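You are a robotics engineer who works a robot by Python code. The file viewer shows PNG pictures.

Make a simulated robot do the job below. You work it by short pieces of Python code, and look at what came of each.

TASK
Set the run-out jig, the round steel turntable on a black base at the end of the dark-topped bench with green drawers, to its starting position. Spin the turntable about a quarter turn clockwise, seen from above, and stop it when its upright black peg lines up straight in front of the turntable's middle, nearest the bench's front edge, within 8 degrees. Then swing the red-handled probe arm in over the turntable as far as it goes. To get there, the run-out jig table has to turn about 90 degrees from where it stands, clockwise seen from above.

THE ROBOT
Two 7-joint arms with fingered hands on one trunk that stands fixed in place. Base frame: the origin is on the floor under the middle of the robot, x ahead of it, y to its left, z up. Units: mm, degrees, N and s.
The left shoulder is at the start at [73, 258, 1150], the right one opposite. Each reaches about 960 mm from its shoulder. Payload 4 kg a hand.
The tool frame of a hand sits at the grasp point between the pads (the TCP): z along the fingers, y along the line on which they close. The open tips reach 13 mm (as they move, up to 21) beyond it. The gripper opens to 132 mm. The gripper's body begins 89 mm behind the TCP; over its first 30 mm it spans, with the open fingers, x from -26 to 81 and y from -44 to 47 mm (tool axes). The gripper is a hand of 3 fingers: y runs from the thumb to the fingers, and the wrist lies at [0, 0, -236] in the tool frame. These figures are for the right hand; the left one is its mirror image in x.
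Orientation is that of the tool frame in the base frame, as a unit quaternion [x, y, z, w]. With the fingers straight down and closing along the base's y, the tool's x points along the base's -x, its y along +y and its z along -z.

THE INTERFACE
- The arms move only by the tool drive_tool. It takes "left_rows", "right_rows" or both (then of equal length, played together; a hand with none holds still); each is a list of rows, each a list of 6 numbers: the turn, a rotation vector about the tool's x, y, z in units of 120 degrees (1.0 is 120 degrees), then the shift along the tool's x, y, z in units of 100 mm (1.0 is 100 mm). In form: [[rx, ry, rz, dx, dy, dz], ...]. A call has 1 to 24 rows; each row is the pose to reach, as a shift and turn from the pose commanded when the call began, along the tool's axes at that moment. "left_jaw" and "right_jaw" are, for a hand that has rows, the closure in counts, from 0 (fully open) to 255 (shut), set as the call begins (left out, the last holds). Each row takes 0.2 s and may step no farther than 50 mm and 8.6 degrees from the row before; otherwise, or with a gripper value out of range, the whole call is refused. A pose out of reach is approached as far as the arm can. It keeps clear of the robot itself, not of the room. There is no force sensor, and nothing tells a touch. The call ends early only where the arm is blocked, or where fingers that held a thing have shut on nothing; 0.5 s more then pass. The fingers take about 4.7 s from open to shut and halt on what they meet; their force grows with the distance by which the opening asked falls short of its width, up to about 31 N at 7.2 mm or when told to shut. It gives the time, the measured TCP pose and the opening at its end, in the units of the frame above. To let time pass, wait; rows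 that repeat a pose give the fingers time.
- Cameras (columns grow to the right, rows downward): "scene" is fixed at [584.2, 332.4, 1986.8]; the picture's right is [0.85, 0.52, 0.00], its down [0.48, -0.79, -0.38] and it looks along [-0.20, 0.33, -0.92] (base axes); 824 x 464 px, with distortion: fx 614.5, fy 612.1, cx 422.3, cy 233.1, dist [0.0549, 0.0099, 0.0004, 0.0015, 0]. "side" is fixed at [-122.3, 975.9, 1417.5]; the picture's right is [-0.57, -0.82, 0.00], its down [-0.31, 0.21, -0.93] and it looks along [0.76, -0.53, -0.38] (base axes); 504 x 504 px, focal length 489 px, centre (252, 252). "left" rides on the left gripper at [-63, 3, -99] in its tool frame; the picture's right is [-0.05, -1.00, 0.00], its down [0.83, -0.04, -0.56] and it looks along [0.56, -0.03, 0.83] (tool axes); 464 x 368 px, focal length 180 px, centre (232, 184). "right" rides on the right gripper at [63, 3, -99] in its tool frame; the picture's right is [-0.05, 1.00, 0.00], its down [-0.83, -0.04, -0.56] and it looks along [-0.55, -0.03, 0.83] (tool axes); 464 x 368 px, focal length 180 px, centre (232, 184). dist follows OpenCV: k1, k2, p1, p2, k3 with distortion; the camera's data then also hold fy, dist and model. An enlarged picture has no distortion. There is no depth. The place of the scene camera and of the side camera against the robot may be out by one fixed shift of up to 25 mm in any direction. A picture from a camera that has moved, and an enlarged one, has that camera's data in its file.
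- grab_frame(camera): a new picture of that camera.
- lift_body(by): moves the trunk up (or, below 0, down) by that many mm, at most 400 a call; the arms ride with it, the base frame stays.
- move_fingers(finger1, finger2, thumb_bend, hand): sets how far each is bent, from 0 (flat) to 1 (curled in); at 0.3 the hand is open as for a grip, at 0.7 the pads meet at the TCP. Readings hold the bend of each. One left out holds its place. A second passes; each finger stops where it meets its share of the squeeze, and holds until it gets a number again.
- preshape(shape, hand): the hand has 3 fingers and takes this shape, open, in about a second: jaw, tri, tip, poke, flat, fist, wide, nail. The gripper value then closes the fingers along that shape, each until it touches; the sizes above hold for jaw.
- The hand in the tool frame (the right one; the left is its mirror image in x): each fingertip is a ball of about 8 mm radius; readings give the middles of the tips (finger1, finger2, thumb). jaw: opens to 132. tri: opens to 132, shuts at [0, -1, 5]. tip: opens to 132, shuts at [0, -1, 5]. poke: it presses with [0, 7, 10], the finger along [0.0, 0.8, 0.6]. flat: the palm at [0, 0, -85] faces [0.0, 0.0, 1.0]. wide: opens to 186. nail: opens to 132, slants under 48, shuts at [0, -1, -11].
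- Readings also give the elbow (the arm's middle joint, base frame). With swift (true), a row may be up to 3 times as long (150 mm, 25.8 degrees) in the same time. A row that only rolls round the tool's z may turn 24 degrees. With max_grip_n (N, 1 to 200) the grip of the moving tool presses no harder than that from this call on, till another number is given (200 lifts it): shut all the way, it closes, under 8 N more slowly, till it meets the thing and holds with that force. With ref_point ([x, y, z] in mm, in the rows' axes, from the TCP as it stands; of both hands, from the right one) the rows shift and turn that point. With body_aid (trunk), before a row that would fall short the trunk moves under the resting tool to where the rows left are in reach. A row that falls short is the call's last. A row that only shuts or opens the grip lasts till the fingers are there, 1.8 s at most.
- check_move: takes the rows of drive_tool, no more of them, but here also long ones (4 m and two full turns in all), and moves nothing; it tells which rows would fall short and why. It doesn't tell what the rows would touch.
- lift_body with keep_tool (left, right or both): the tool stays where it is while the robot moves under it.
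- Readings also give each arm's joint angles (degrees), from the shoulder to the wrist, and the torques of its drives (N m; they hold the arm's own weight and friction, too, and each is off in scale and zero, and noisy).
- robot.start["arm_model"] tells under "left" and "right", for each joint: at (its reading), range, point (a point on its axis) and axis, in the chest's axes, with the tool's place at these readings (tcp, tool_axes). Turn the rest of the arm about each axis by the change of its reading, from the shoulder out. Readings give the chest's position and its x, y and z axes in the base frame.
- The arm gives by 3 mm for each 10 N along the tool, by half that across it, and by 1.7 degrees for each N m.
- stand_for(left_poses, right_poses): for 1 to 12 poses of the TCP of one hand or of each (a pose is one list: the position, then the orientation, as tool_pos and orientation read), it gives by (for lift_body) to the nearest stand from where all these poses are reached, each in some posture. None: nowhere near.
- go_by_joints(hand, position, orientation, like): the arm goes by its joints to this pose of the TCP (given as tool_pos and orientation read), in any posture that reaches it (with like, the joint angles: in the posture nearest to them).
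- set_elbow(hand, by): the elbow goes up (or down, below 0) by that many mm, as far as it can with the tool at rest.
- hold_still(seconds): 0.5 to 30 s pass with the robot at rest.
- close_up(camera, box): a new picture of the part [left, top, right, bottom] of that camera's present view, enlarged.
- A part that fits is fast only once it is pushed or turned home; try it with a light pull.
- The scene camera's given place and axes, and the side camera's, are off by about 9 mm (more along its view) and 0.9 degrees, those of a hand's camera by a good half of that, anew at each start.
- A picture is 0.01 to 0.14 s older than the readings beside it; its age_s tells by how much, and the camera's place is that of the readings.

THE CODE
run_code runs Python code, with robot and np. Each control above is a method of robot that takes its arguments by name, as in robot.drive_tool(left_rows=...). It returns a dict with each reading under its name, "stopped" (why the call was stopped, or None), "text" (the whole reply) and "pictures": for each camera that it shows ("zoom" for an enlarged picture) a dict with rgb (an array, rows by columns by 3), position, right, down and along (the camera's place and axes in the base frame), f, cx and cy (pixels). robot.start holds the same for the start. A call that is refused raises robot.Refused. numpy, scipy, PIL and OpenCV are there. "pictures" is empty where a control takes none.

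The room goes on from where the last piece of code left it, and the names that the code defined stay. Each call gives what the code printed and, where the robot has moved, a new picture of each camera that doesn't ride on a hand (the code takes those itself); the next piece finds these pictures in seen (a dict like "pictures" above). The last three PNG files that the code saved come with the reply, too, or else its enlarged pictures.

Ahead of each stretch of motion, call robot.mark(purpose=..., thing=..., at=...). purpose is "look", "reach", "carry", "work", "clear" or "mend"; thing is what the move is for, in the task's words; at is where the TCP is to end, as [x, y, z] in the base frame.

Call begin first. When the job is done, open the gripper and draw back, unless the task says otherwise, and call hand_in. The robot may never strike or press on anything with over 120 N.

Request:
begin()

```text
The code runs in /workdir/runs/start0.
time: 0.0
left_tool_pos: [301.8, 387.2, 1260.5]
left_orientation: [0.001, 1.0, 0.0, -0.001]
left_opening: 132.0
left_shape: jaw
left_bend: [0.3, 0.3, 0.3]
left_fingertips: [[-11.6, 73.5, 4.8], [11.7, 73.6, 5.4], [-0.3, -73.8, 3.4]]
left_joint angles: [41.2, 120.8, 8.2, 108.6, -47.4, 115.4, -67.7]
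left_joint torques: [2.67, 11.75, 6.4, -6.24, 0.68, 0.13, -0.09]
left_elbow: [9.3, 551.1, 1318.6]
right_tool_pos: [491.1, 2.3, 1231.6]
right_orientation: [-0.001, 1.0, -0.001, -0.001]
right_opening: 131.9
right_shape: jaw
right_bend: [0.3, 0.3, 0.3]
right_fingertips: [[12.0, 73.8, 5.5], [-12.6, 73.6, 5.2], [0.1, -75.1, 3.7]]
right_joint angles: [126.7, 14.7, -76.9, 71.7, -70.7, 115.2, 154.3]
right_joint torques: [20.82, 2.41, 8.78, -1.76, 0.67, -0.02, -0.03]
right_elbow: [374.4, -314.0, 1303.7]
trunk travel left (down, up): [-188.0, 274.0]
chest position: [37.6, 2.4, 1157.1]
chest axes: [[0.9809, -0.0003, -0.1944], [0.0, 1.0, -0.0016], [0.1944, 0.0016, 0.9809]]
at 0 s; pictures: scene, side
```

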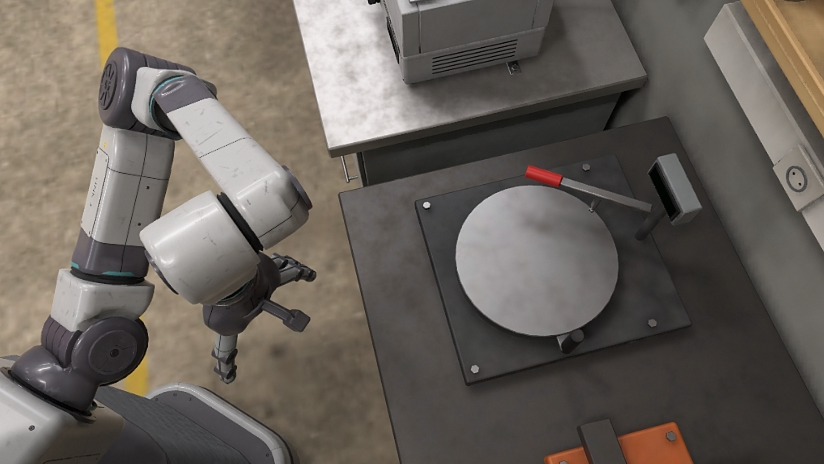

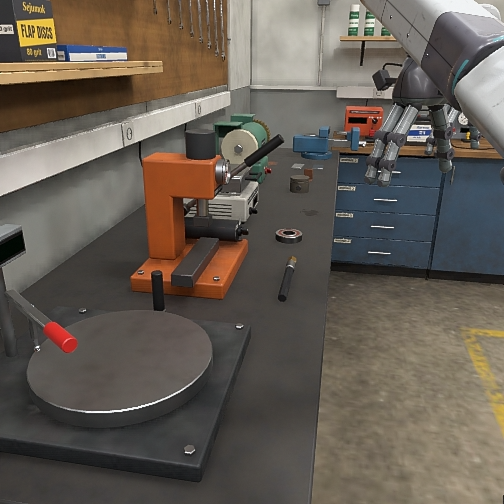

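```python
from PIL import Image
import json
print(robot.start.keys())
print(json.dumps(robot.start["arm_model"],default=lambda o: np.array(o).tolist()))
for k,p in robot.start["pictures"].items():
    print(k,{a:b for a,b in p.items() if a!='rgb'})
z1=robot.close_up(camera="scene",box=[400,130,720,400])['pictures']['zoom']
z2=robot.close_up(camera="side",box=[0,210,280,490])['pictures']['zoom']
l0=robot.grab_frame(camera="left")['pictures']['left']
for n,p in (('z1',z1),('z2',z2),('l0',l0)):
    Image.fromarray(p['rgb']).save(n+'.png'); print(n,p['rgb'].shape,{a:b for a,b in p.items() if a!='rgb'})
```

```text
dict_keys(['stopped', 'text', 'time', 'left_tool_pos', 'left_orientation', 'left_opening', 'left_shape', 'left_bend', 'left_fingertips', 'left_joint angles', 'left_joint torques', 'left_elbow', 'right_tool_pos', 'right_orientation', 'right_opening', 'right_shape', 'right_bend', 'right_fingertips', 'right_joint angles', 'right_joint torques', 'right_elbow', 'trunk travel left (down, up)', 'chest position', 'chest axes', 'pictures', 'arm_model'])
{"left": {"at": [41.19, 120.78, 8.24, 108.65, -47.42, 115.41, -67.68], "range": [[-66.0, 170.0], [-23.0, 147.0], [-147.0, 147.0], [2.0, 144.0], [-164.0, 164.0], [-115.0, 115.0], [-172.0, 172.0]], "point": [[35.9, 182.8, 0.6], [35.8, 256.3, 0.7], [1.3, 343.8, 40.0], [-58.4, 545.5, 155.1], [25.7, 529.3, 243.8], [187.5, 381.7, 386.7], [198.3, 381.9, 332.7]], "axis": [[0.0003, -1.0, -0.0016], [0.7502, -0.0008, 0.6612], [0.3387, -0.8584, -0.3853], [0.6695, 0.5076, -0.5423], [-0.7347, 0.3449, -0.5842], [0.3724, 0.9248, 0.0777], [-0.1969, -0.0031, 0.9804]], "slides": [false, false, false, false, false, false, false], "tcp": [234.1, 382.4, 155.0], "tool_axes": [[-0.9804, 0.0006, -0.1969], [0.0, 1.0, 0.0031], [0.1969, 0.0031, -0.9804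]]}, "right": {"at": [126.68, 14.66, -76.89, 71.71, -70.73, 115.19, 154.31], "range": [[-66.0, 170.0], [-23.0, 147.0], [-147.0, 147.0], [2.0, 144.0], [-164.0, 164.0], [-115.0, 115.0], [-172.0, 172.0]], "point": [[36.0, -186.5, 0.0], [36.0, -260.0, -0.1], [114.9, -285.9, 59.0], [300.8, -316.5, 207.4], [359.2, -236.4, 280.6], [377.7, -1.9, 394.7], [388.5, -1.8, 340.8]], "axis": [[0.0003, -1.0, -0.0016], [0.6, 0.0014, -0.8], [0.774, -0.2537, 0.5801], [-0.6303, -0.2208, 0.7443], [0.3006, 0.8145, 0.4961], [-0.8837, 0.4336, -0.1763], [0.1967, 0.0021, -0.9805]], "slides": [false, false, false, false, false, false, false], "tcp": [424.2, -1.4, 163.0], "tool_axes": [[-0.9805, 0.0001, -0.1967], [-0.0003, 1.0, 0.0021], [0.1967, 0.0021, -0.9805]]}}
scene {'position': array([ 584.2,  332.4, 1986.8]), 'right': array([0.853 , 0.5219, 0.    ]), 'down': array([ 0.4824, -0.7885, -0.3815]), 'along': array([-0.1991,  0.3254, -0.9244]), 'f': 614.5, 'cx': 422.3, 'cy': 233.1, 'fy': 612.1, 'dist': array([0.0549, 0.0099, 0.0004, 0.0015, 0.    ]), 'model': 'radial', 'age_s': 0.048}
right {'position': array([ 426.6,    6.7, 1330.4]), 'right': array([ 0.0509,  0.9987, -0.0015]), 'down': array([ 0.8318, -0.0416,  0.5534]), 'along': array([ 0.5527, -0.0293, -0.8329]), 'f': 180.3, 'cx': 232.0, 'cy': 184.0, 'age_s': 0.037}
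left {'position': array([ 364. ,  390.4, 1359. ]), 'right': array([ 0.051 , -0.9987, -0.0012]), 'down': array([-0.8303, -0.043 ,  0.5557]), 'along': array([-0.555 , -0.0274, -0.8314]), 'f': 180.3, 'cx': 232.0, 'cy': 184.0, 'age_s': 0.041}
side {'position': array([-122.3,  975.9, 1417.5]), 'right': array([-0.5724, -0.8199,  0.    ]), 'down': array([-0.3076,  0.2147, -0.927 ]), 'along': array([ 0.7601, -0.5306, -0.3751]), 'f': 488.8, 'cx': 252.0, 'cy': 252.0, 'age_s': 0.019}
z1 (460, 824, 3) {'position': array([ 584.2,  332.4, 1986.8]), 'right': array([0.853 , 0.5219, 0.    ]), 'down': array([ 0.4824, -0.7885, -0.3815]), 'along': array([-0.1991,  0.3254, -0.9244]), 'f': 1046.0, 'cx': 181.3, 'cy': 175.9, 'age_s': 0.048}
z2 (504, 504, 3) {'position': array([-122.3,  975.9, 1417.5]), 'right': array([-0.5724, -0.8199,  0.    ]), 'down': array([-0.3076,  0.2147, -0.927 ]), 'along': array([ 0.7601, -0.5306, -0.3751]), 'f': 879.8, 'cx': 453.6, 'cy': 75.6, 'age_s': 0.019}
l0 (368, 464, 3) {'position': array([ 364. ,  390.4, 1359. ]), 'right': array([ 0.051 , -0.9987, -0.0012]), 'down': array([-0.8303, -0.043 ,  0.5557]), 'along': array([-0.555 , -0.0274, -0.8314]), 'f': 180.3, 'cx': 232.0, 'cy': 184.0, 'age_s': 0.041}
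at 0 s; pictures: z1.png, z2.png, l0.png
```

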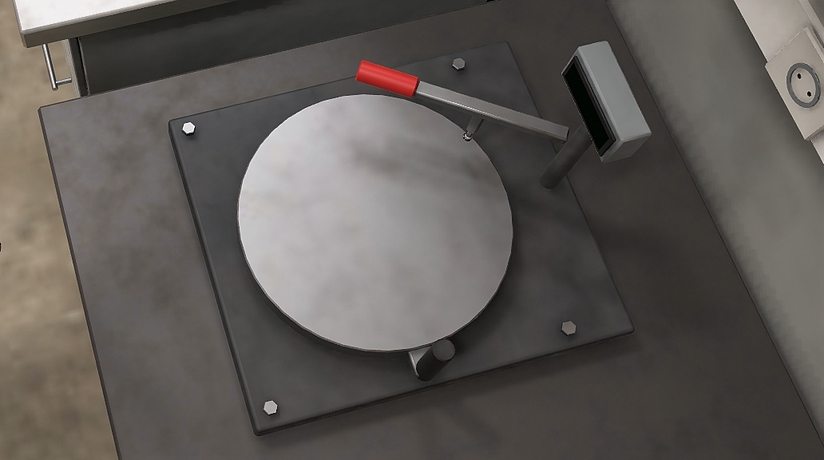

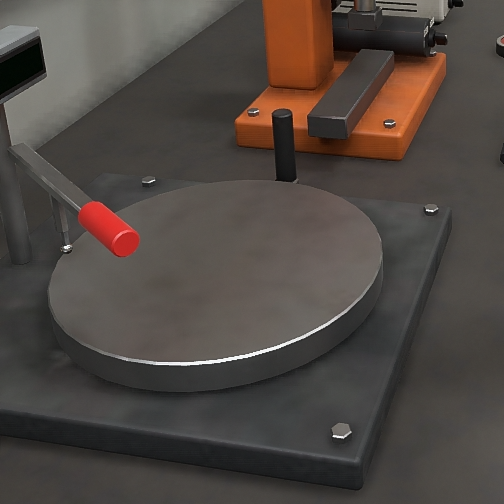

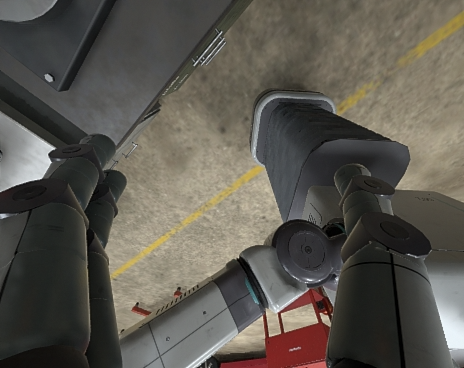

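```python
import cv2
def cu(cam,box,name):
    p=robot.close_up(camera=cam,box=box)['pictures']['zoom']; Image.fromarray(p['rgb']).save(name+'.png'); return p
a1=cu("scene",[500,140,700,252],'a1')
a2=cu("scene",[450,290,700,410],'a2')
a3=cu("side",[0,250,130,380],'a3')
```

```text
at 0 s; pictures: a1.png, a2.png, a3.png
```

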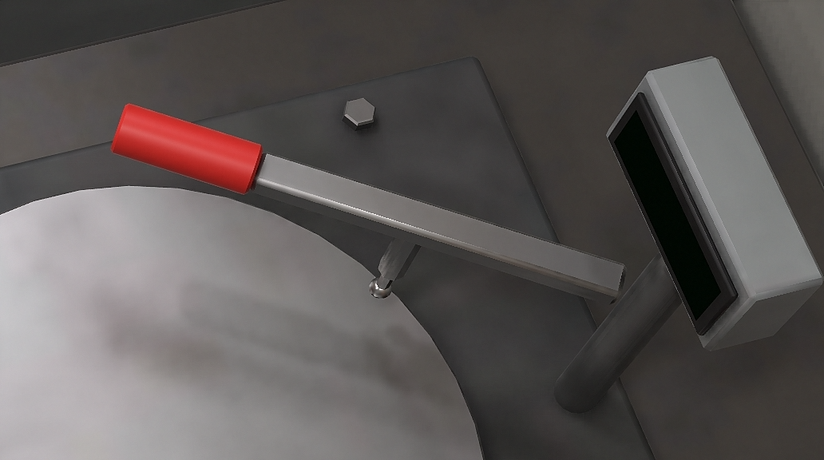

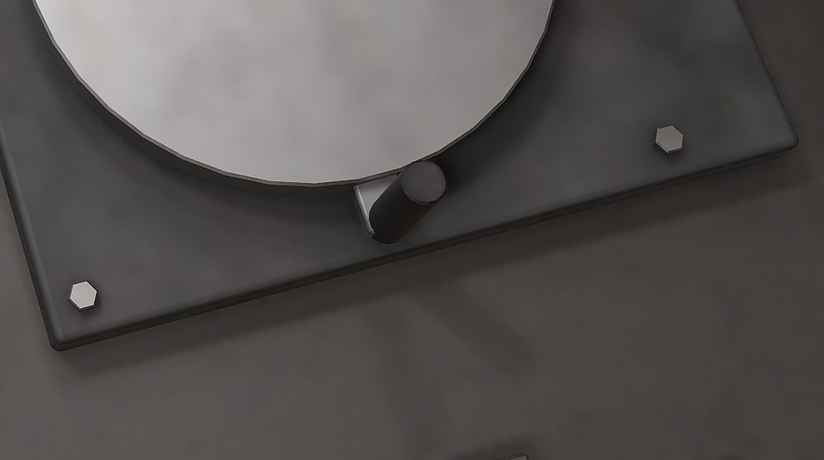

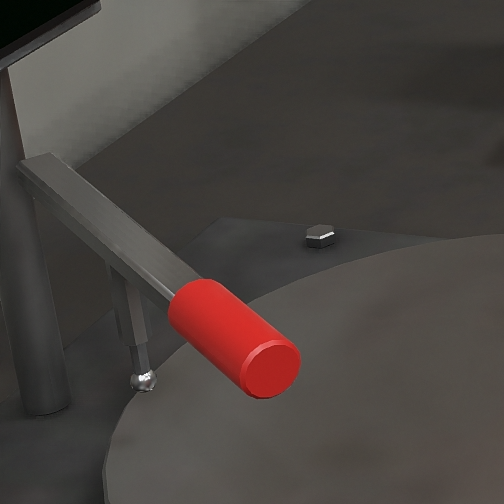

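```python
np.set_printoptions(precision=1,suppress=True)
def ray(p,uv):
    u,v=uv
    if 'dist' in p and p.get('dist') is not None:
        K=np.array([[p['f'],0,p['cx']],[0,p.get('fy',p['f']),p['cy']],[0,0,1]])
        x,y=cv2.undistortPoints(np.array([[[u,v]]],float),K,np.array(p['dist']))[0,0]
    else: x,y=(u-p['cx'])/p['f'],(v-p['cy'])/p.get('fy',p['f'])
    d=np.array(p['along'])+x*np.array(p['right'])+y*np.array(p['down'])
    return np.array(p['position'],float),d/np.linalg.norm(d)
def tri(*obs):
    A=np.zeros((3,3));b=np.zeros(3);rs=[ray(*o) for o in obs]
    for o,d in rs:
        M=np.eye(3)-np.outer(d,d);A+=M;b+=M@o
    X=np.linalg.solve(A,b)
    return X,np.array([np.linalg.norm(np.cross(X-o,d)) for o,d in rs])
def onz(p,uv,z):
    o,d=ray(p,uv);return o+d*(z-o[2])/d[2]
def proj(p,X):
    d=np.array(X)-p['position'];z=d@p['along']
    x,y=d@p['right']/z,d@p['down']/z
    if p.get('dist') is not None:
        k1,k2,p1,p2,k3=p['dist'];r2=x*x+y*y;s=1+k1*r2+k2*r2*r2
        x,y=x*s+2*p1*x*y+p2*(r2+2*x*x),y*s+p1*(r2+2*y*y)+2*p2*x*y
    return np.array([p['cx']+p['f']*x,p['cy']+p.get('fy',p['f'])*y])
F={'boltFL':[(z1,(188.5,128)),(z2,(341,430))],
'boltFR':[(a2,(83,295)),(z2,(431,208))],
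'boltBR':[(a2,(669,138)),(a3,(320,232))],
'pegtop':[(a2,(423,182)),(z2,(282.5,113))],
'redend':[(a1,(120,128)),(a3,(270,369))],
'ball':[(a1,(380,288)),(a3,(143,380))],
'armroot':[(a1,(622,276)),(a3,(35,157))],
'cornerFL':[(z1,(171,121)),(z2,(361,463))],
'cornerFR':[(a2,(55,345)),(z2,(451,206))],
}
for k,v in F.items(): print(k,*tri(*v))
print(tri((l0,(49,77)),(z1,(188.5,128))),tri((l0,(49,77)),(z2,(341,430))))
S0=robot.start['pictures']['scene'];D0=robot.start['pictures']['side']
from scipy.spatial.transform import Rotation as R
for h in ('left','right'):
  Rm=R.from_quat(robot.start[h+'_orientation']).as_matrix()
  for t in robot.start[h+'_fingertips']:
    X=np.array(robot.start[h+'_tool_pos'])+Rm@np.array(t);print(h,X,proj(S0,X),proj(D0,X))
b1=cu("scene",[190,240,340,400],'b1')
b2=cu("side",[350,90,470,210],'b2')
b3=cu("left",[0,0,260,200],'b3')
```

```text
boltFL [334.8 756.6 934.7] [0.7 0.7]
boltFR [561.3 532.6 936.8] [3.8 3.8]
boltBR [782.  761.1 943.4] [2.1 2.1]
pegtop [ 674.1  643.1 1034.6] [3. 3.]
redend [ 476.9  853.8 1054.9] [2. 2.]
ball [602.3 877.5 992.3] [1.4 1.4]
armroot [ 681.4  892.3 1064.6] [0. 0.]
cornerFL [310.  756.4 924.1] [1.1 1.1]
cornerFR [561.9 505.5 929.7] [3.1 3.1]
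(array([327.8, 759.5, 932. ]), array([6.1, 6.1])) (array([325.4, 758.5, 940.9]), array([3.7, 3.7]))
left [ 313.5  460.7 1255.7] [291.5 270.6] [379.1 182.5]
left [ 290.2  460.8 1255.1] [276.6 261.6] [392.5 186.4]
left [ 301.9  313.4 1257.1] [208.  367.1] [452.  169.4]
right [ 478.9   76.1 1226. ] [200.8 670.1] [443.2 154.6]
right [ 503.5   75.9 1226.2] [219.7 686. ] [433.1 152.6]
right [ 491.1  -72.8 1228.1] [ 96.1 865.5] [479.3 145.5]
at 0 s; pictures: b1.png, b2.png, b3.png
```

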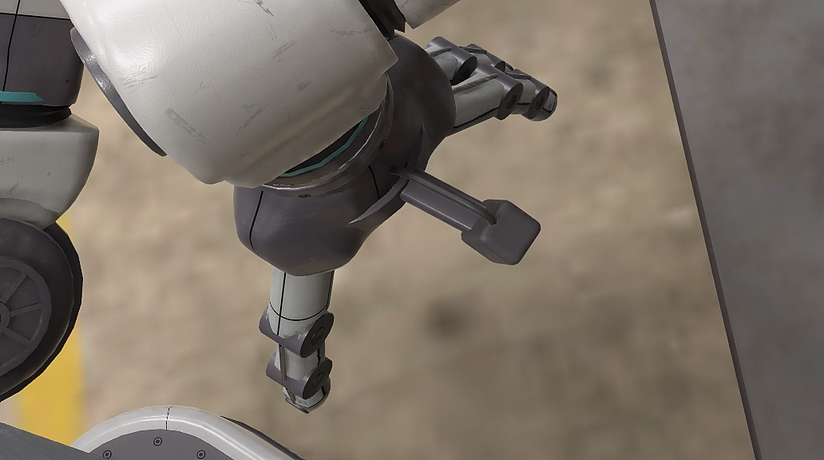

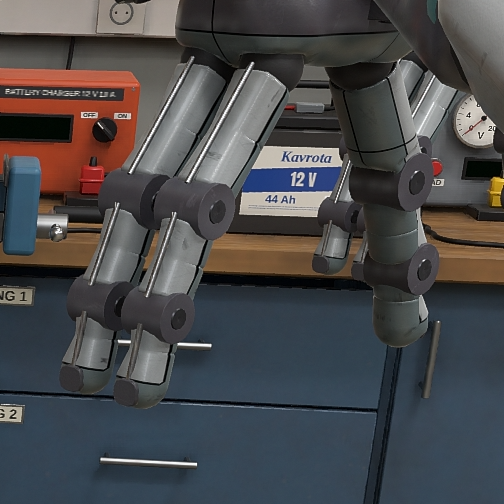

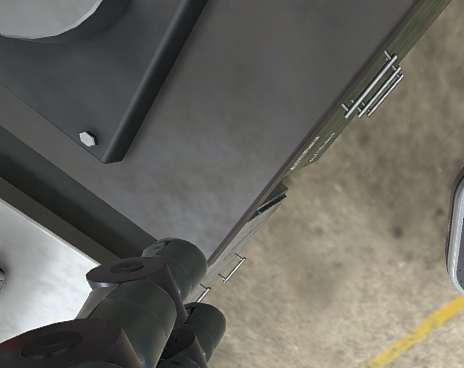

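```python
c1=cu("scene",[250,240,350,296],'c1')
c2=cu("scene",[180,340,280,396],'c2')
r0=robot.grab_frame(camera="right")['pictures']['right']
Image.fromarray(r0['rgb']).resize((928,736),Image.LANCZOS).save('r0.png')
```

```text
at 0 s; pictures: c1.png, c2.png, r0.png
```

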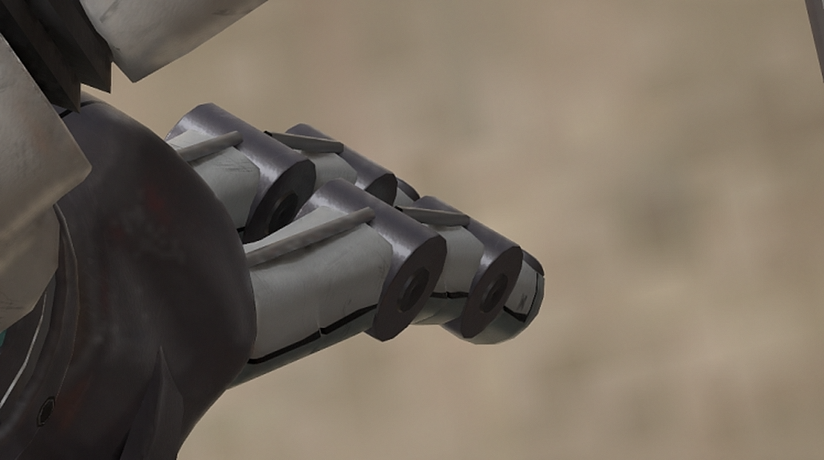

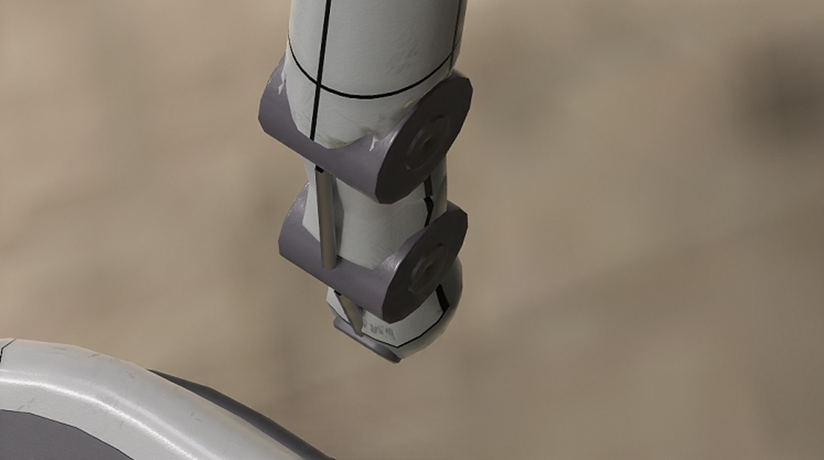

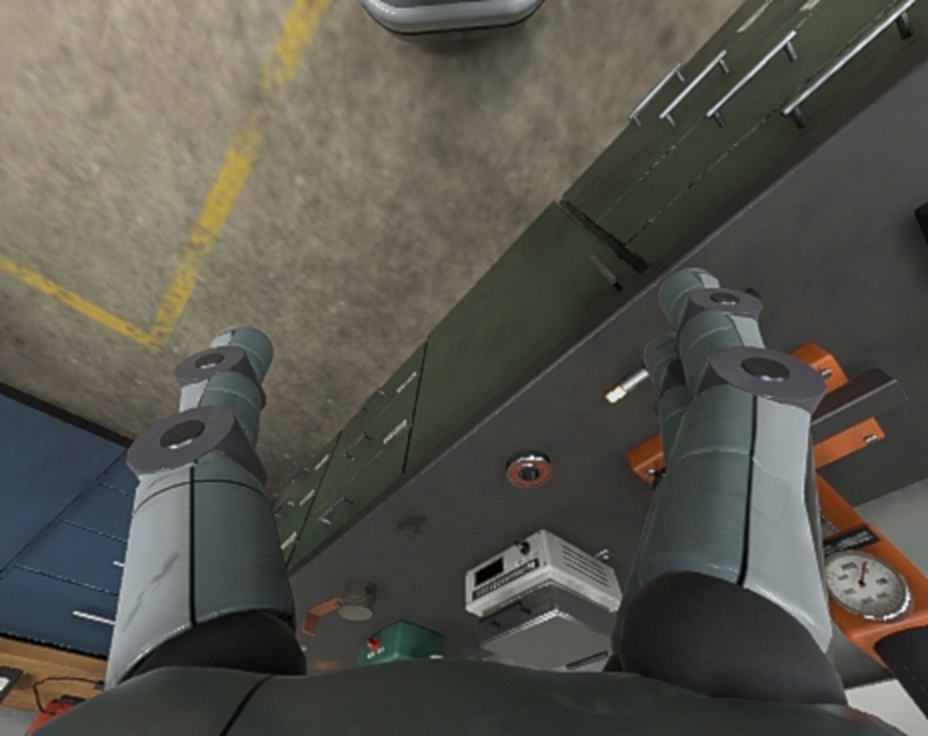

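```python
from scipy.optimize import least_squares
for p in (z1,a1,a2,b1,c1,c2,S0): p['cam']='scene'
for p in (z2,a3,b2,D0): p['cam']='side'
for p in (l0,b3): p['cam']='left'
def tips(st,h='left'):
    Rm=R.from_quat(st[h+'_orientation']).as_matrix()
    return [np.array(st[h+'_tool_pos'])+Rm@np.array(t) for t in st[h+'_fingertips']]
T0=tips(robot.start);TR=tips(robot.start,'right')
print([proj(l0,t) for t in T0])
known=[(c1,(487,287),T0[0],2),(c2,(398,292),T0[2],2),(b2,(86,368),T0[0],1.5),(b2,(141,381),T0[1],1.5),(b2,(400.5,319),T0[2],1.5),(b2,(330,256),TR[1],2)]
F['boltFL'].append((b3,(87,138)))
F['cornerFL'].append((b3,(106,161)))
def corr(p,c):
    q=dict(p);i={'scene':3,'side':9,'left':15}[p['cam']]
    A=np.array([p['right'],p['down'],p['along']]).T
    q['position']=p['position']+A@c[i:i+3]+(c[:3] if p['cam']!='left' else 0)
    B=A@R.from_rotvec(np.radians(c[i+3:i+6])).as_matrix()
    q['right'],q['down'],q['along']=B.T
    return q
sig=np.array([12]*3+[4,4,8,.55,.55,.55]*2+[2.5,2.5,4,.3,.3,.3])
def BA(extra=None):
    names=list(F)
    X0=np.concatenate([tri(*F[n])[0] for n in names])
    def res(x):
        c=x[:21];P=dict(zip(names,x[21:].reshape(-1,3)));r=list(c/sig)
        def e(p,uv,X):
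            q=corr(p,c);return (proj(q,X)-np.array(uv)-0.5)*((X-q['position'])@q['along'])/q['f']
        for p,uv,X,s in known: r+=list(e(p,uv,X)/s)
        for n in names:
            for p,uv in F[n]: r+=list(e(p,uv,P[n])/(2 if n.startswith(('corner','arm')) else 0.8))
        r+=[(P['boltFL'][2]-P['boltFR'][2])/.3,(P['boltFL'][2]-P['boltBR'][2])/.3]
        u=P['boltFL']-P['boltFR'];v=P['boltBR']-P['boltFR']
        r+=[u@v/320/.5]
        if extra: r+=extra(P,c)
        return np.array(r)
    s=least_squares(res,np.r_[np.zeros(21),X0])
    cov=np.linalg.inv(s.jac.T@s.jac);sd=np.sqrt(np.diag(cov))[21:].reshape(-1,3)
    P=dict(zip(names,s.x[21:].reshape(-1,3)))
    print('cost',s.cost,'c',s.x[:21])
    for n,d in zip(names,sd): print(n,P[n],d)
    return s.x[:21],P
cc,P=BA()
Z1,Z2,A1,A2,A3=[corr(p,cc) for p in (z1,z2,a1,a2,a3)]
zb=P['boltFL'][2]
print('boltBL',onz(A1,(359,111),zb))
# disc rim
rimS=[(Z1,(238.5,215)),(Z1,(513,225)),(Z1,(365,94.5)),(Z1,(385,350)),(A1,(130,186)),(A1,(483,455)),(A1,(0,214)),(A2,(36,0)),(A2,(553,0)),(A2,(300,183))]
rimD=[(Z2,(49,290)),(Z2,(383,245)),(Z2,(250,180)),(Z2,(180,362)),(Z2,(300,335)),(Z2,(100,351))]
def rr(x): return [np.linalg.norm(onz(p,uv,x[2])[:2]-x[:2])-x[3] for p,uv in rimS+rimD]
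s=least_squares(rr,[545,768,970,150]);print('disc',s.x,s.fun)
C=s.x[:3]
d=P['pegtop']-C;print('peg r,ang',np.hypot(*d[:2]),np.degrees(np.arctan2(d[1],d[0])))
print('post base',onz(A1,(579,388),zb-6),onz(A3,(46,405),zb-6))
e0,e1=onz(Z1,(39,107),zb-30),onz(Z1,(118,459),zb-30);print('bench edge',e0,e1,np.degrees(np.arctan2(*(e1-e0)[1::-1])))
u=P['boltFR']-P['boltFL'];print(np.degrees(np.arctan2(u[1],u[0])))
print('peg bottom',onz(A2,(391,222),C[2]-5))
```

```text
[array([115.1, 154.2]), array([125.6, 184.7]), array([341.8, 181.3])]
cost 10.465924817584312 c [-14.7  -9.4  -7.   -3.1  -1.2  -4.8   0.5  -0.1   1.   -0.8   1.8   7.5
   0.3  -0.2  -0.4   1.1   1.6   5.3  -0.3   0.3  -0.1]
boltFL [314.5 750.  939.1] [2.2 3.  3.4]
boltFR [538.8 526.7 939. ] [2.7 2.2 3.4]
boltBR [762.5 751.4 939.1] [4.6 3.8 3.4]
pegtop [ 653.7  635.2 1031.1] [3.4 2.8 2.7]
redend [ 457.6  846.  1052.7] [2.7 3.7 2.7]
ball [583.3 868.4 989.1] [3.5 4.2 3.3]
armroot [ 664.1  883.3 1058.7] [4.2 4.6 3.5]
cornerFL [290.1 749.4 928.8] [2.5 3.2 3.9]
cornerFR [539.3 499.6 931.6] [3.2 2.6 4. ]
boltBL [536.9 974.7 939.1]
disc [538.3 750.8 963.5 142. ] [-0.   0.5 -0.3 -0.3 -0.2 -0.1  0.1  0.1 -0.2  0.   0.4  1.9 -0.9 -0.4
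 -1.7  1.1]
peg r,ang 163.28287722687418 -45.0572862419658
post base [681.9 898.5 933.1] [683.5 895.8 933.1]
bench edge [144.5 698.7 909.1] [431.  410.  909.1] -45.218567405168194
-44.8808895024778
peg bottom [655.  633.  958.5]
at 0 s; pictures: none, as the robot has not moved
```

```python
from scipy.spatial.transform import Slerp
Rdown=R.from_quat([0,1,0,0])
def ori(yaw,tilt=0,az=0):
    # tilt: fingers lean toward azimuth az
    ax=np.array([np.sin(np.radians(az)),-np.cos(np.radians(az)),0])
    return R.from_rotvec(ax*np.radians(tilt))*R.from_euler('z',yaw,degrees=True)*Rdown
cmd=[np.array(robot.start['left_tool_pos']),R.from_quat(robot.start['left_orientation'])]
def rows_of(poses,base=None):
    p0,r0_=base or cmd
    return [[float(v) for v in np.r_[np.degrees((r0_.inv()*r).as_rotvec())/120,r0_.inv().apply(np.array(p)-p0)/100]] for p,r in poses]
def steps(poses):
    ps=[tuple(cmd)]+list(poses)
    return max(np.linalg.norm(b[0]-a[0]) for a,b in zip(ps,ps[1:])),max(np.degrees((a[1].inv()*b[1]).magnitude()) for a,b in zip(ps,ps[1:]))
log=[]
def drive(poses,**k):
    global cmd,st
    st=robot.drive_tool(left_rows=rows_of(poses),**k)
    cmd=[np.array(poses[-1][0],float),poses[-1][1]];log.append(st)
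    print('stopped',st['stopped']);print('\n'.join(l for l in st['text'].split('\n') if not l.startswith('right')))
    print('err',np.array(st['left_tool_pos'])-cmd[0],np.degrees((R.from_quat(st['left_orientation'])*cmd[1].inv()).as_rotvec()))
    return st
def ease(n):
    t=np.arange(1,n+1)/n;return t*t*(3-2*t)
def bez(pts,r1,n,r0_=None):
    from math import comb
    pts=[np.array(p,float) for p in pts];m=len(pts)-1
    tt=np.linspace(0,1,400);B=np.array([sum(comb(m,i)*t**i*(1-t)**(m-i)*pts[i] for i in range(m+1)) for t in tt])
    L=np.r_[0,np.cumsum(np.linalg.norm(np.diff(B,axis=0),axis=1))];L/=L[-1]
    sl=Slerp([0,1],R.concatenate([r0_ if r0_ is not None else cmd[1],r1]))
    return [(np.array([np.interp(s,L,B[:,i]) for i in range(3)]),sl(min(s,1))) for s in ease(n)]
def pegpose(a,z=1008,r=163.5):
    return np.array([C[0]+r*np.cos(np.radians(a)),C[1]+r*np.sin(np.radians(a)),z]),ori(a+90)
plan=[pegpose(-45,1080)]+[pegpose(a) for a in (-45,-60,-75,-90,-105,-120,-135)]+[pegpose(-135,1100),(np.array([485,851,1110]),ori(10)),(np.array([485,851,1055]),ori(10)),(np.array([536,752,1055]),ori(45)),(np.array([572,722,1055]),ori(60))]
print(robot.check_move(left_rows=rows_of(plan))['text'])
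print(robot.stand_for(left_poses=[[float(v) for v in np.r_[p,r.as_quat()]] for p,r in plan[1:]])['text'])
```

```text
left hand would fall short: row 10, 11 (row 10: the arm is stretched; short by 31.0 mm and 8.0 degrees; another posture of the arm reaches the last pose; with body_aid the robot looks for a place from which the rows are in reach)
left fingertips at the last pose, as now bent (base frame): [[513.0, 768.0, 1052.0], [501.0, 747.0, 1052.0], [636.0, 683.0, 1053.0]]
by: None
at 0 s; pictures: scene, side
```

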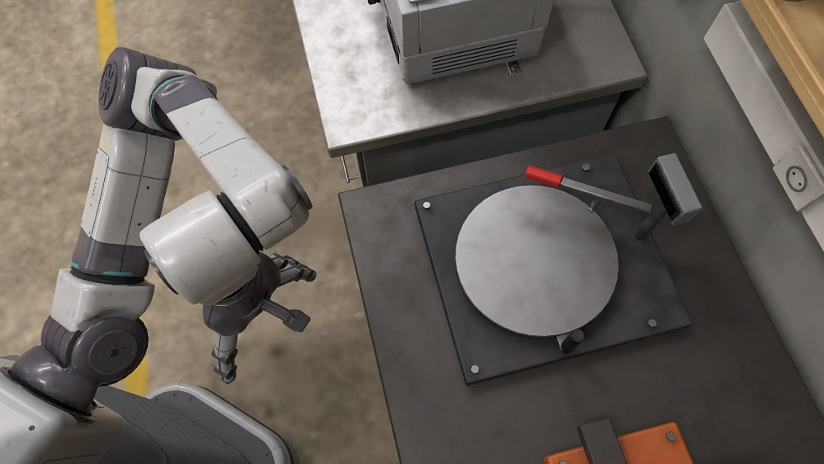

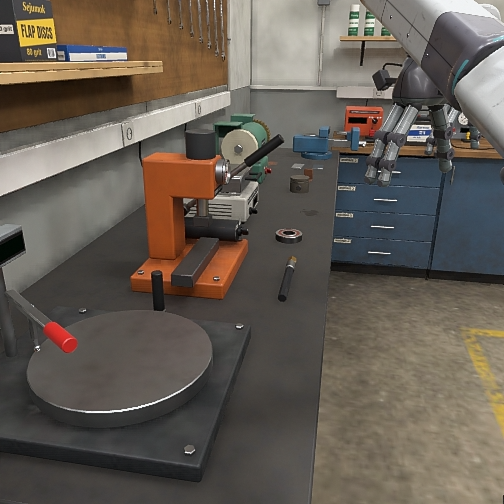

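```python
def pegpose(a,z=1010,r=163.5):
    return np.array([C[0]+r*np.cos(np.radians(a)),C[1]+r*np.sin(np.radians(a)),z]),ori(a+90,12,a+90)
for t in (25,30,35):
    plan=[pegpose(-45,1080)]+[pegpose(a) for a in (-45,-60,-75,-90,-105,-120,-135)]+[pegpose(-135,1100),(np.array([485,851,1110]),ori(10,t,20)),(np.array([485,851,1055]),ori(10,t,20)),(np.array([536,752,1055]),ori(45,t,55)),(np.array([572,722,1055]),ori(60,t,70))]
    print(t,robot.check_move(left_rows=rows_of(plan))['text'])
pg,rg=pegpose(-45,1072)
path=bez([cmd[0],cmd[0]+[130,90,-20],pg+[-40,-35,100],pg],rg,16)
print(steps(path));print(robot.check_move(left_rows=rows_of(path))['text'])
# press near by
D0c=corr(D0,cc);S0c=corr(S0,cc)
print('press base corners',onz(S0c,(675,422),935),onz(S0c,(545,457),935))
print('display',tri((A1,(706,347)),(Z2,(46,77))),tri((A1,(750,297)),(Z2,(38,30))))
```

```text
25 every row is in reach
left fingertips at the last pose, as now bent (base frame): [[513.0, 768.0, 1063.0], [502.0, 749.0, 1053.0], [637.0, 686.0, 1048.0]]
30 every row is in reach
left fingertips at the last pose, as now bent (base frame): [[512.0, 767.0, 1065.0], [502.0, 749.0, 1053.0], [637.0, 687.0, 1047.0]]
35 every row is in reach
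left fingertips at the last pose, as now bent (base frame): [[512.0, 766.0, 1067.0], [502.0, 750.0, 1053.0], [638.0, 688.0, 1046.0]]
(np.float64(45.02221273676529), np.float64(4.348860089823813))
every row is in reach
left fingertips at the last pose, as now bent (base frame): [[610.0, 695.0, 1072.0], [593.0, 678.0, 1067.0], [707.0, 581.0, 1070.0]]
press base corners [855.  617.9 935. ] [700.1 462.5 935. ]
display (array([ 698.3,  844.8, 1103.5]), array([0.2, 0.2])) (array([ 697.9,  844.5, 1149.1]), array([0.1, 0.1]))
at 0 s; pictures: scene, side
```

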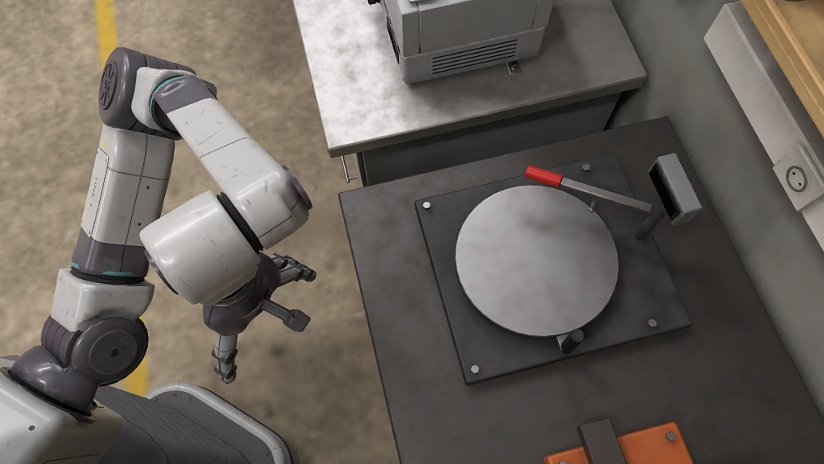

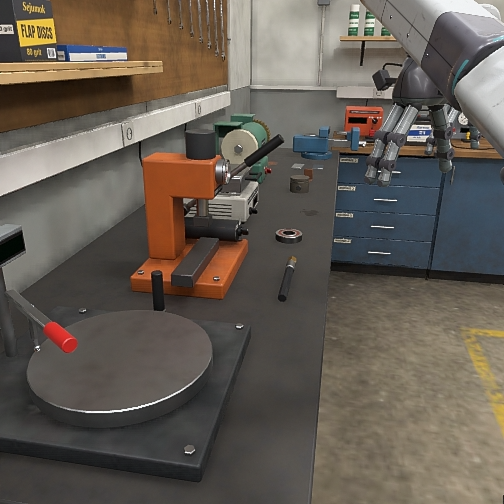

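```python
robot.mark(purpose="reach",thing="upright black peg of the turntable",at=[float(v) for v in pegpose(-45)[0]])
s1=drive(path,left_jaw=125)
l1=robot.grab_frame(camera="left")['pictures']['left'];l1['cam']='left'
Image.fromarray(l1['rgb']).resize((928,736),Image.LANCZOS).save('l1.png')
d1=cu("side",[100,200,220,320],'d1');d1['cam']='side'
e1=cu("scene",[480,270,700,394],'e1');e1['cam']='scene'
for p in (l1,d1,e1):
    q=corr(p,cc);print([proj(q,t) for t in tips(s1)],proj(q,P['pegtop']))
```

```text
stopped None
time: 4.5
left_tool_pos: [653.6, 633.8, 1074.0]
left_orientation: [-0.38, 0.919, 0.042, 0.096]
left_opening: 66.2
left_shape: jaw
left_bend: [0.5, 0.5, 0.5]
left_fingertips: [[-11.8, 41.5, 4.5], [12.6, 41.2, 5.6], [0.1, -41.8, 3.6]]
left_joint angles: [-28.6, 133.9, 9.9, 50.1, -46.1, 75.1, -66.1]
left_joint torques: [15.47, 12.97, 5.82, -8.27, 0.74, 0.04, -0.14]
left_elbow: [249.9, 497.2, 1315.3]
left joints allow a turn about the tool's z of: [110.0, -240.0]
trunk travel left (down, up): [-188.0, 274.0]
chest position: [39.5, 2.2, 1158.1]
chest axes: [[0.9809, -0.0004, -0.1946], [0.0, 1.0, -0.0019], [0.1946, 0.0018, 0.9809]]
err [-0.4 -1.3  2. ] [ 0.2  0.2 -0. ]
[array([164.3, 152.1]), array([170.8, 184.8]), array([297.3, 176.3])] [230.9 157.8]
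[array([172.3, 253.8]), array([227. , 271.4]), array([268.2, 190.6])] [239.4 306.6]
[array([383. , 120.4]), array([326.1, 139. ]), array([425.9, 322.9])] [368.4 244. ]
at 4 s; pictures: scene, side, l1.png, d1.png, e1.png
```

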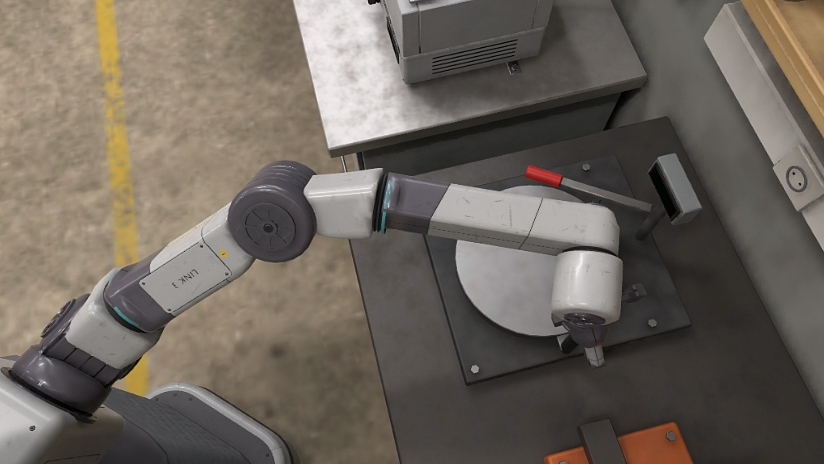

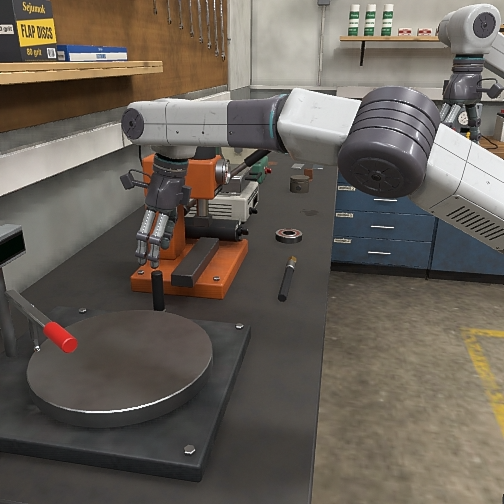

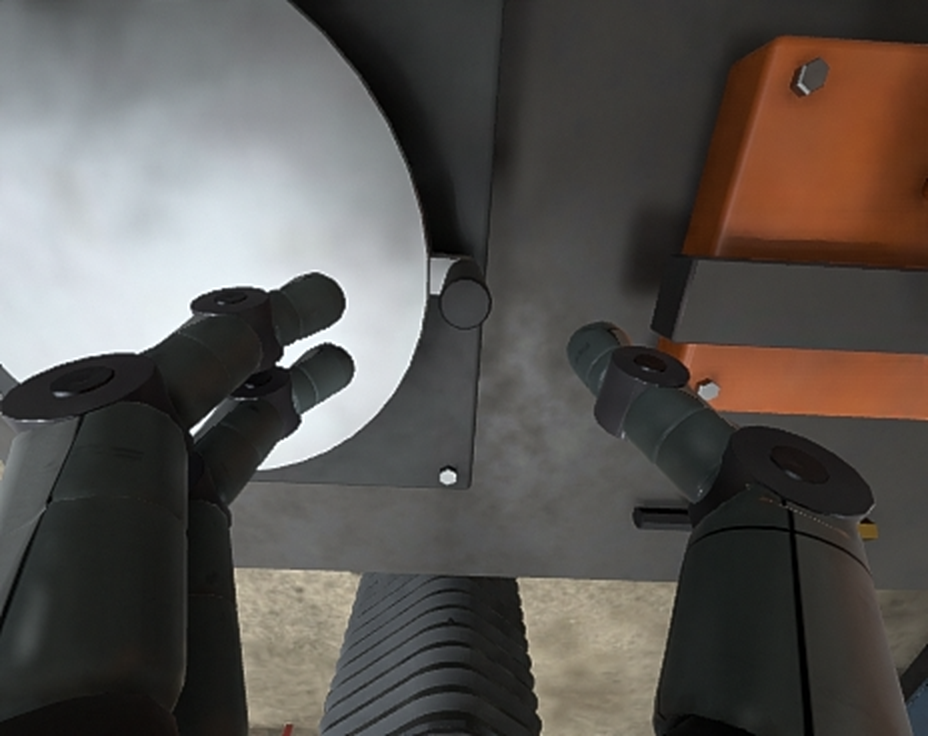

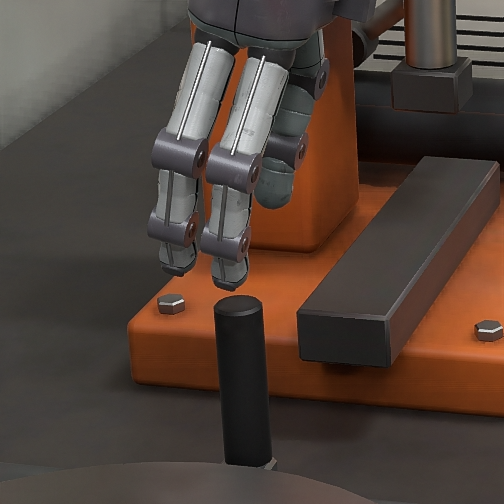

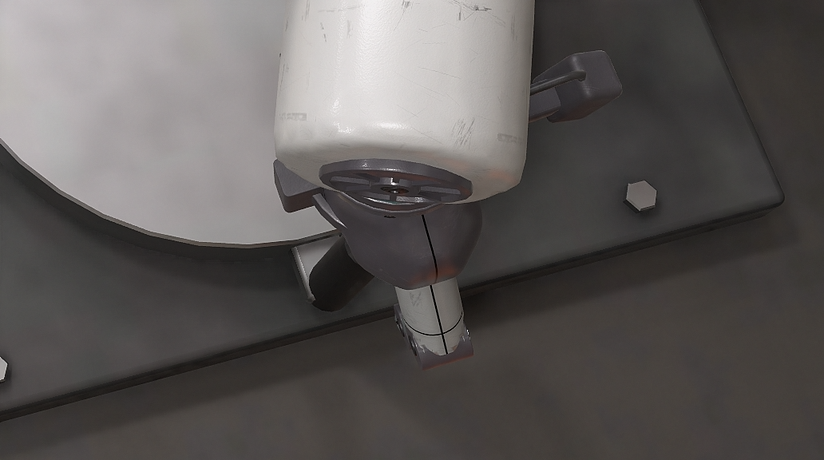

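```python
T1=tips(s1)
h=lambda u,v:((u+.5)/2-.5,(v+.5)/2-.5)
known+=[(d1,(177.5,255),T1[0],1.5),(d1,(230,269),T1[1],1.5),(d1,(273,190),T1[2],1.5),
        (l1,h(316,301),T1[0],2.5),(l1,h(329,367),T1[1],2.5),(l1,h(595,349),T1[2],2.5)]
F['pegtop'].append((l1,h(465,303)));F['boltFR'].append((l1,h(448,477)))
F['pb1']=[(l1,h(813,75)),(d1,(171,300))]
F['pb2']=[(l1,h(709,390)),(d1,(488,326))]
cc,P=BA()
Cn=(P['boltFL']+P['boltBR'])/2;d=P['pegtop']-Cn;print(Cn,np.hypot(*d[:2]),np.degrees(np.arctan2(d[1],d[0])))
q=corr(l1,cc);print([2*proj(q,t) for t in T1],[2*proj(l1,t) for t in T1])
print(onz(l1,h(465,303),1033),onz(q,h(465,303),1033))
```

```text
cost 15.422250977805527 c [-15.3  -7.9  -5.5  -2.2  -1.2  -9.7   0.3  -0.    1.   -0.3   3.    5.7
   0.3  -0.3  -0.4   2.3   2.6  10.    0.1  -0.1  -0.1]
boltFL [315.2 751.5 937.2] [1.3 1.2 1.3]
boltFR [541.  526.8 937.2] [1.2 1.  1.3]
boltBR [766.3 753.3 937.3] [1.8 1.2 1.3]
pegtop [ 657.1  636.5 1029.6] [1.2 0.9 1.3]
redend [ 459.2  848.3 1051.7] [1.5 1.1 1.5]
ball [585.9 871.  987.7] [1.7 1.1 1.6]
armroot [ 667.   886.  1057.9] [2.5 1.8 2.5]
cornerFL [290.7 751.  926.7] [1.7 1.7 2.3]
cornerFR [541.6 499.7 929.7] [2.1 1.8 2.6]
pb1 [860.1 590.9 946.4] [3.6 1.7 2.6]
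pb2 [732.7 463.9 947.1] [1.9 1.7 1.8]
[540.7 752.4 937.3] 164.23742717001795 -44.891197541545594
[array([321.2, 300.6]), array([335.8, 369.2]), array([598.9, 351.1])] [array([340.5, 314.3]), array([351.8, 375.9]), array([594.1, 359.4])]
[ 659.3  642.5 1033. ] [ 658.  638. 1033.]
at 4 s; pictures: none, as the robot has not moved
```

```python
C=np.array([541.0,752.8,962])
def pegpose(a,z=1008,r=164.2):
    return np.array([C[0]+r*np.cos(np.radians(a)),C[1]+r*np.sin(np.radians(a)),z]),ori(a+90,12,a+90)
pg,rg=pegpose(-45)
robot.mark(purpose="reach",thing="upright black peg of the turntable",at=[float(v) for v in pg])
s2=drive(bez([cmd[0],pg+[0,0,30],pg],rg,5),left_jaw=160)
l2=robot.grab_frame(camera="left")['pictures']['left'];l2['cam']='left'
Image.fromarray(l2['rgb']).resize((928,736),Image.LANCZOS).save('l2.png')
d2=cu("side",[100,220,220,340],'d2');d2['cam']='side'
```

```text
stopped None
time: 5.8
left_tool_pos: [657.5, 635.0, 1009.3]
left_orientation: [-0.38, 0.919, 0.042, 0.096]
left_opening: 49.9
left_shape: jaw
left_bend: [0.55, 0.55, 0.55]
left_fingertips: [[-12.3, 31.8, 5.4], [12.7, 32.1, 4.4], [-0.7, -33.1, 4.4]]
left_joint angles: [-32.8, 132.2, 9.8, 53.4, -46.5, 68.3, -64.5]
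left_joint torques: [16.76, 12.14, 5.83, -8.03, 0.56, -0.04, -0.06]
left_elbow: [255.8, 506.5, 1297.2]
left joints allow a turn about the tool's z of: [110.0, -240.0]
trunk travel left (down, up): [-188.0, 274.0]
chest position: [39.8, 2.4, 1158.1]
chest axes: [[0.9808, -0.0004, -0.1949], [0.0, 1.0, -0.0021], [0.1949, 0.002, 0.9808]]
err [ 0.4 -1.7  1.3] [ 0.2  0.2 -0. ]
at 6 s; pictures: scene, side, l2.png, d2.png
```

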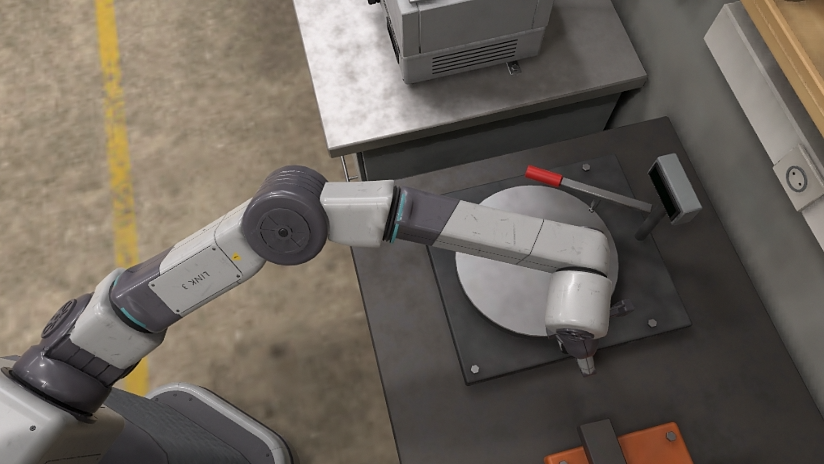

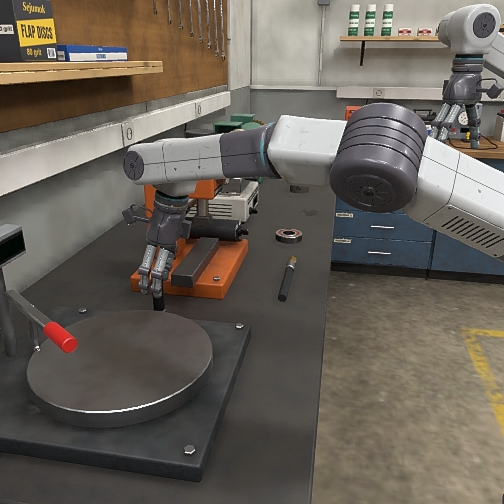

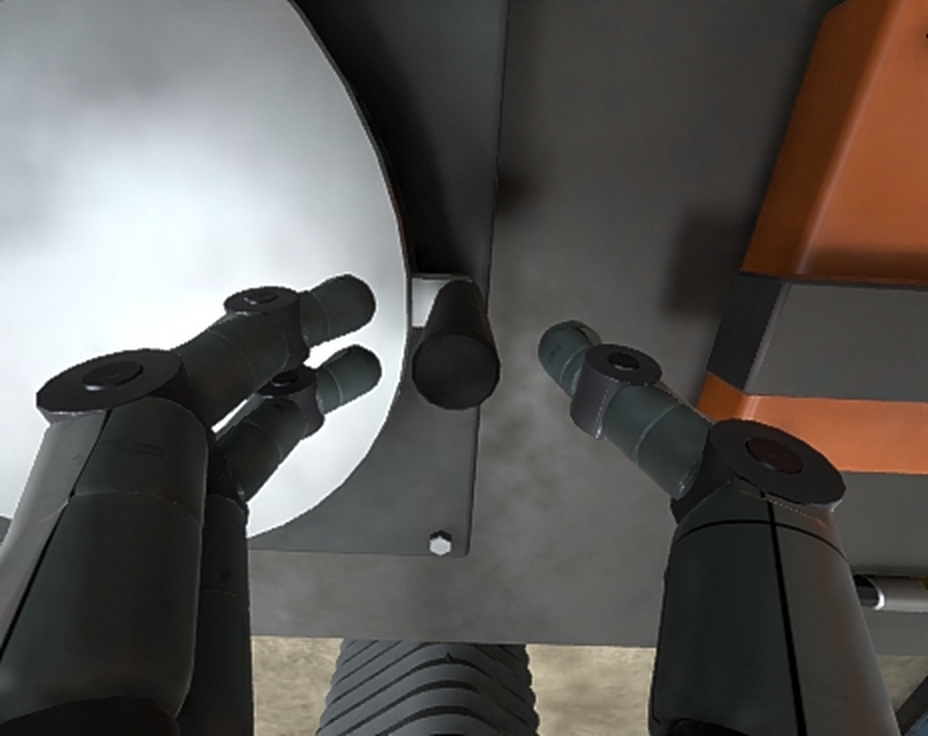

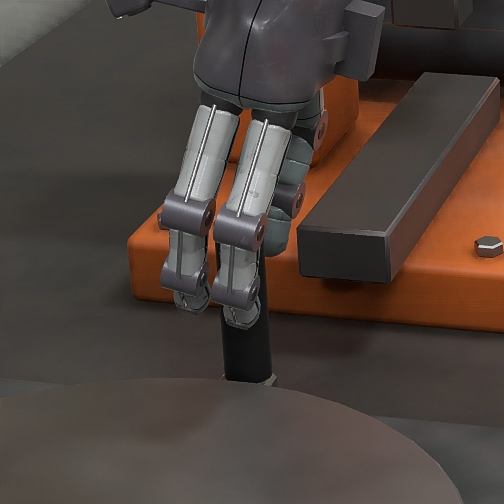

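```python
s3=drive([tuple(cmd)],left_jaw=255,max_grip_n=15)
def hand_pic(n):
    p=robot.grab_frame(camera="left")['pictures']['left'];p['cam']='left'
    Image.fromarray(p['rgb']).resize((928,736),Image.LANCZOS).save(n+'.png');return p
l3=hand_pic('l3')
```

```text
stopped None
time: 8.2
left_tool_pos: [657.8, 634.7, 1009.6]
left_orientation: [-0.379, 0.92, 0.042, 0.095]
left_opening: 12.8
left_shape: jaw
left_bend: [0.66, 0.67, 0.66]
left_fingertips: [[-12.7, 13.6, 4.6], [11.4, 12.4, 4.8], [0.2, -15.6, 3.4]]
left_joint angles: [-32.7, 132.2, 9.8, 53.4, -46.5, 68.3, -64.5]
left_joint torques: [16.45, 12.02, 5.77, -8.34, 0.47, 0.05, -0.02]
left_elbow: [255.8, 506.5, 1297.2]
left joints allow a turn about the tool's z of: [110.0, -240.0]
trunk travel left (down, up): [-188.0, 274.0]
chest position: [40.0, 2.3, 1158.1]
chest axes: [[0.9808, -0.0005, -0.195], [0.0001, 1.0, -0.002], [0.195, 0.0019, 0.9808]]
err [ 0.7 -2.   1.6] [ 0.2  0.3 -0.2]
at 8 s; pictures: scene, side, l3.png
```

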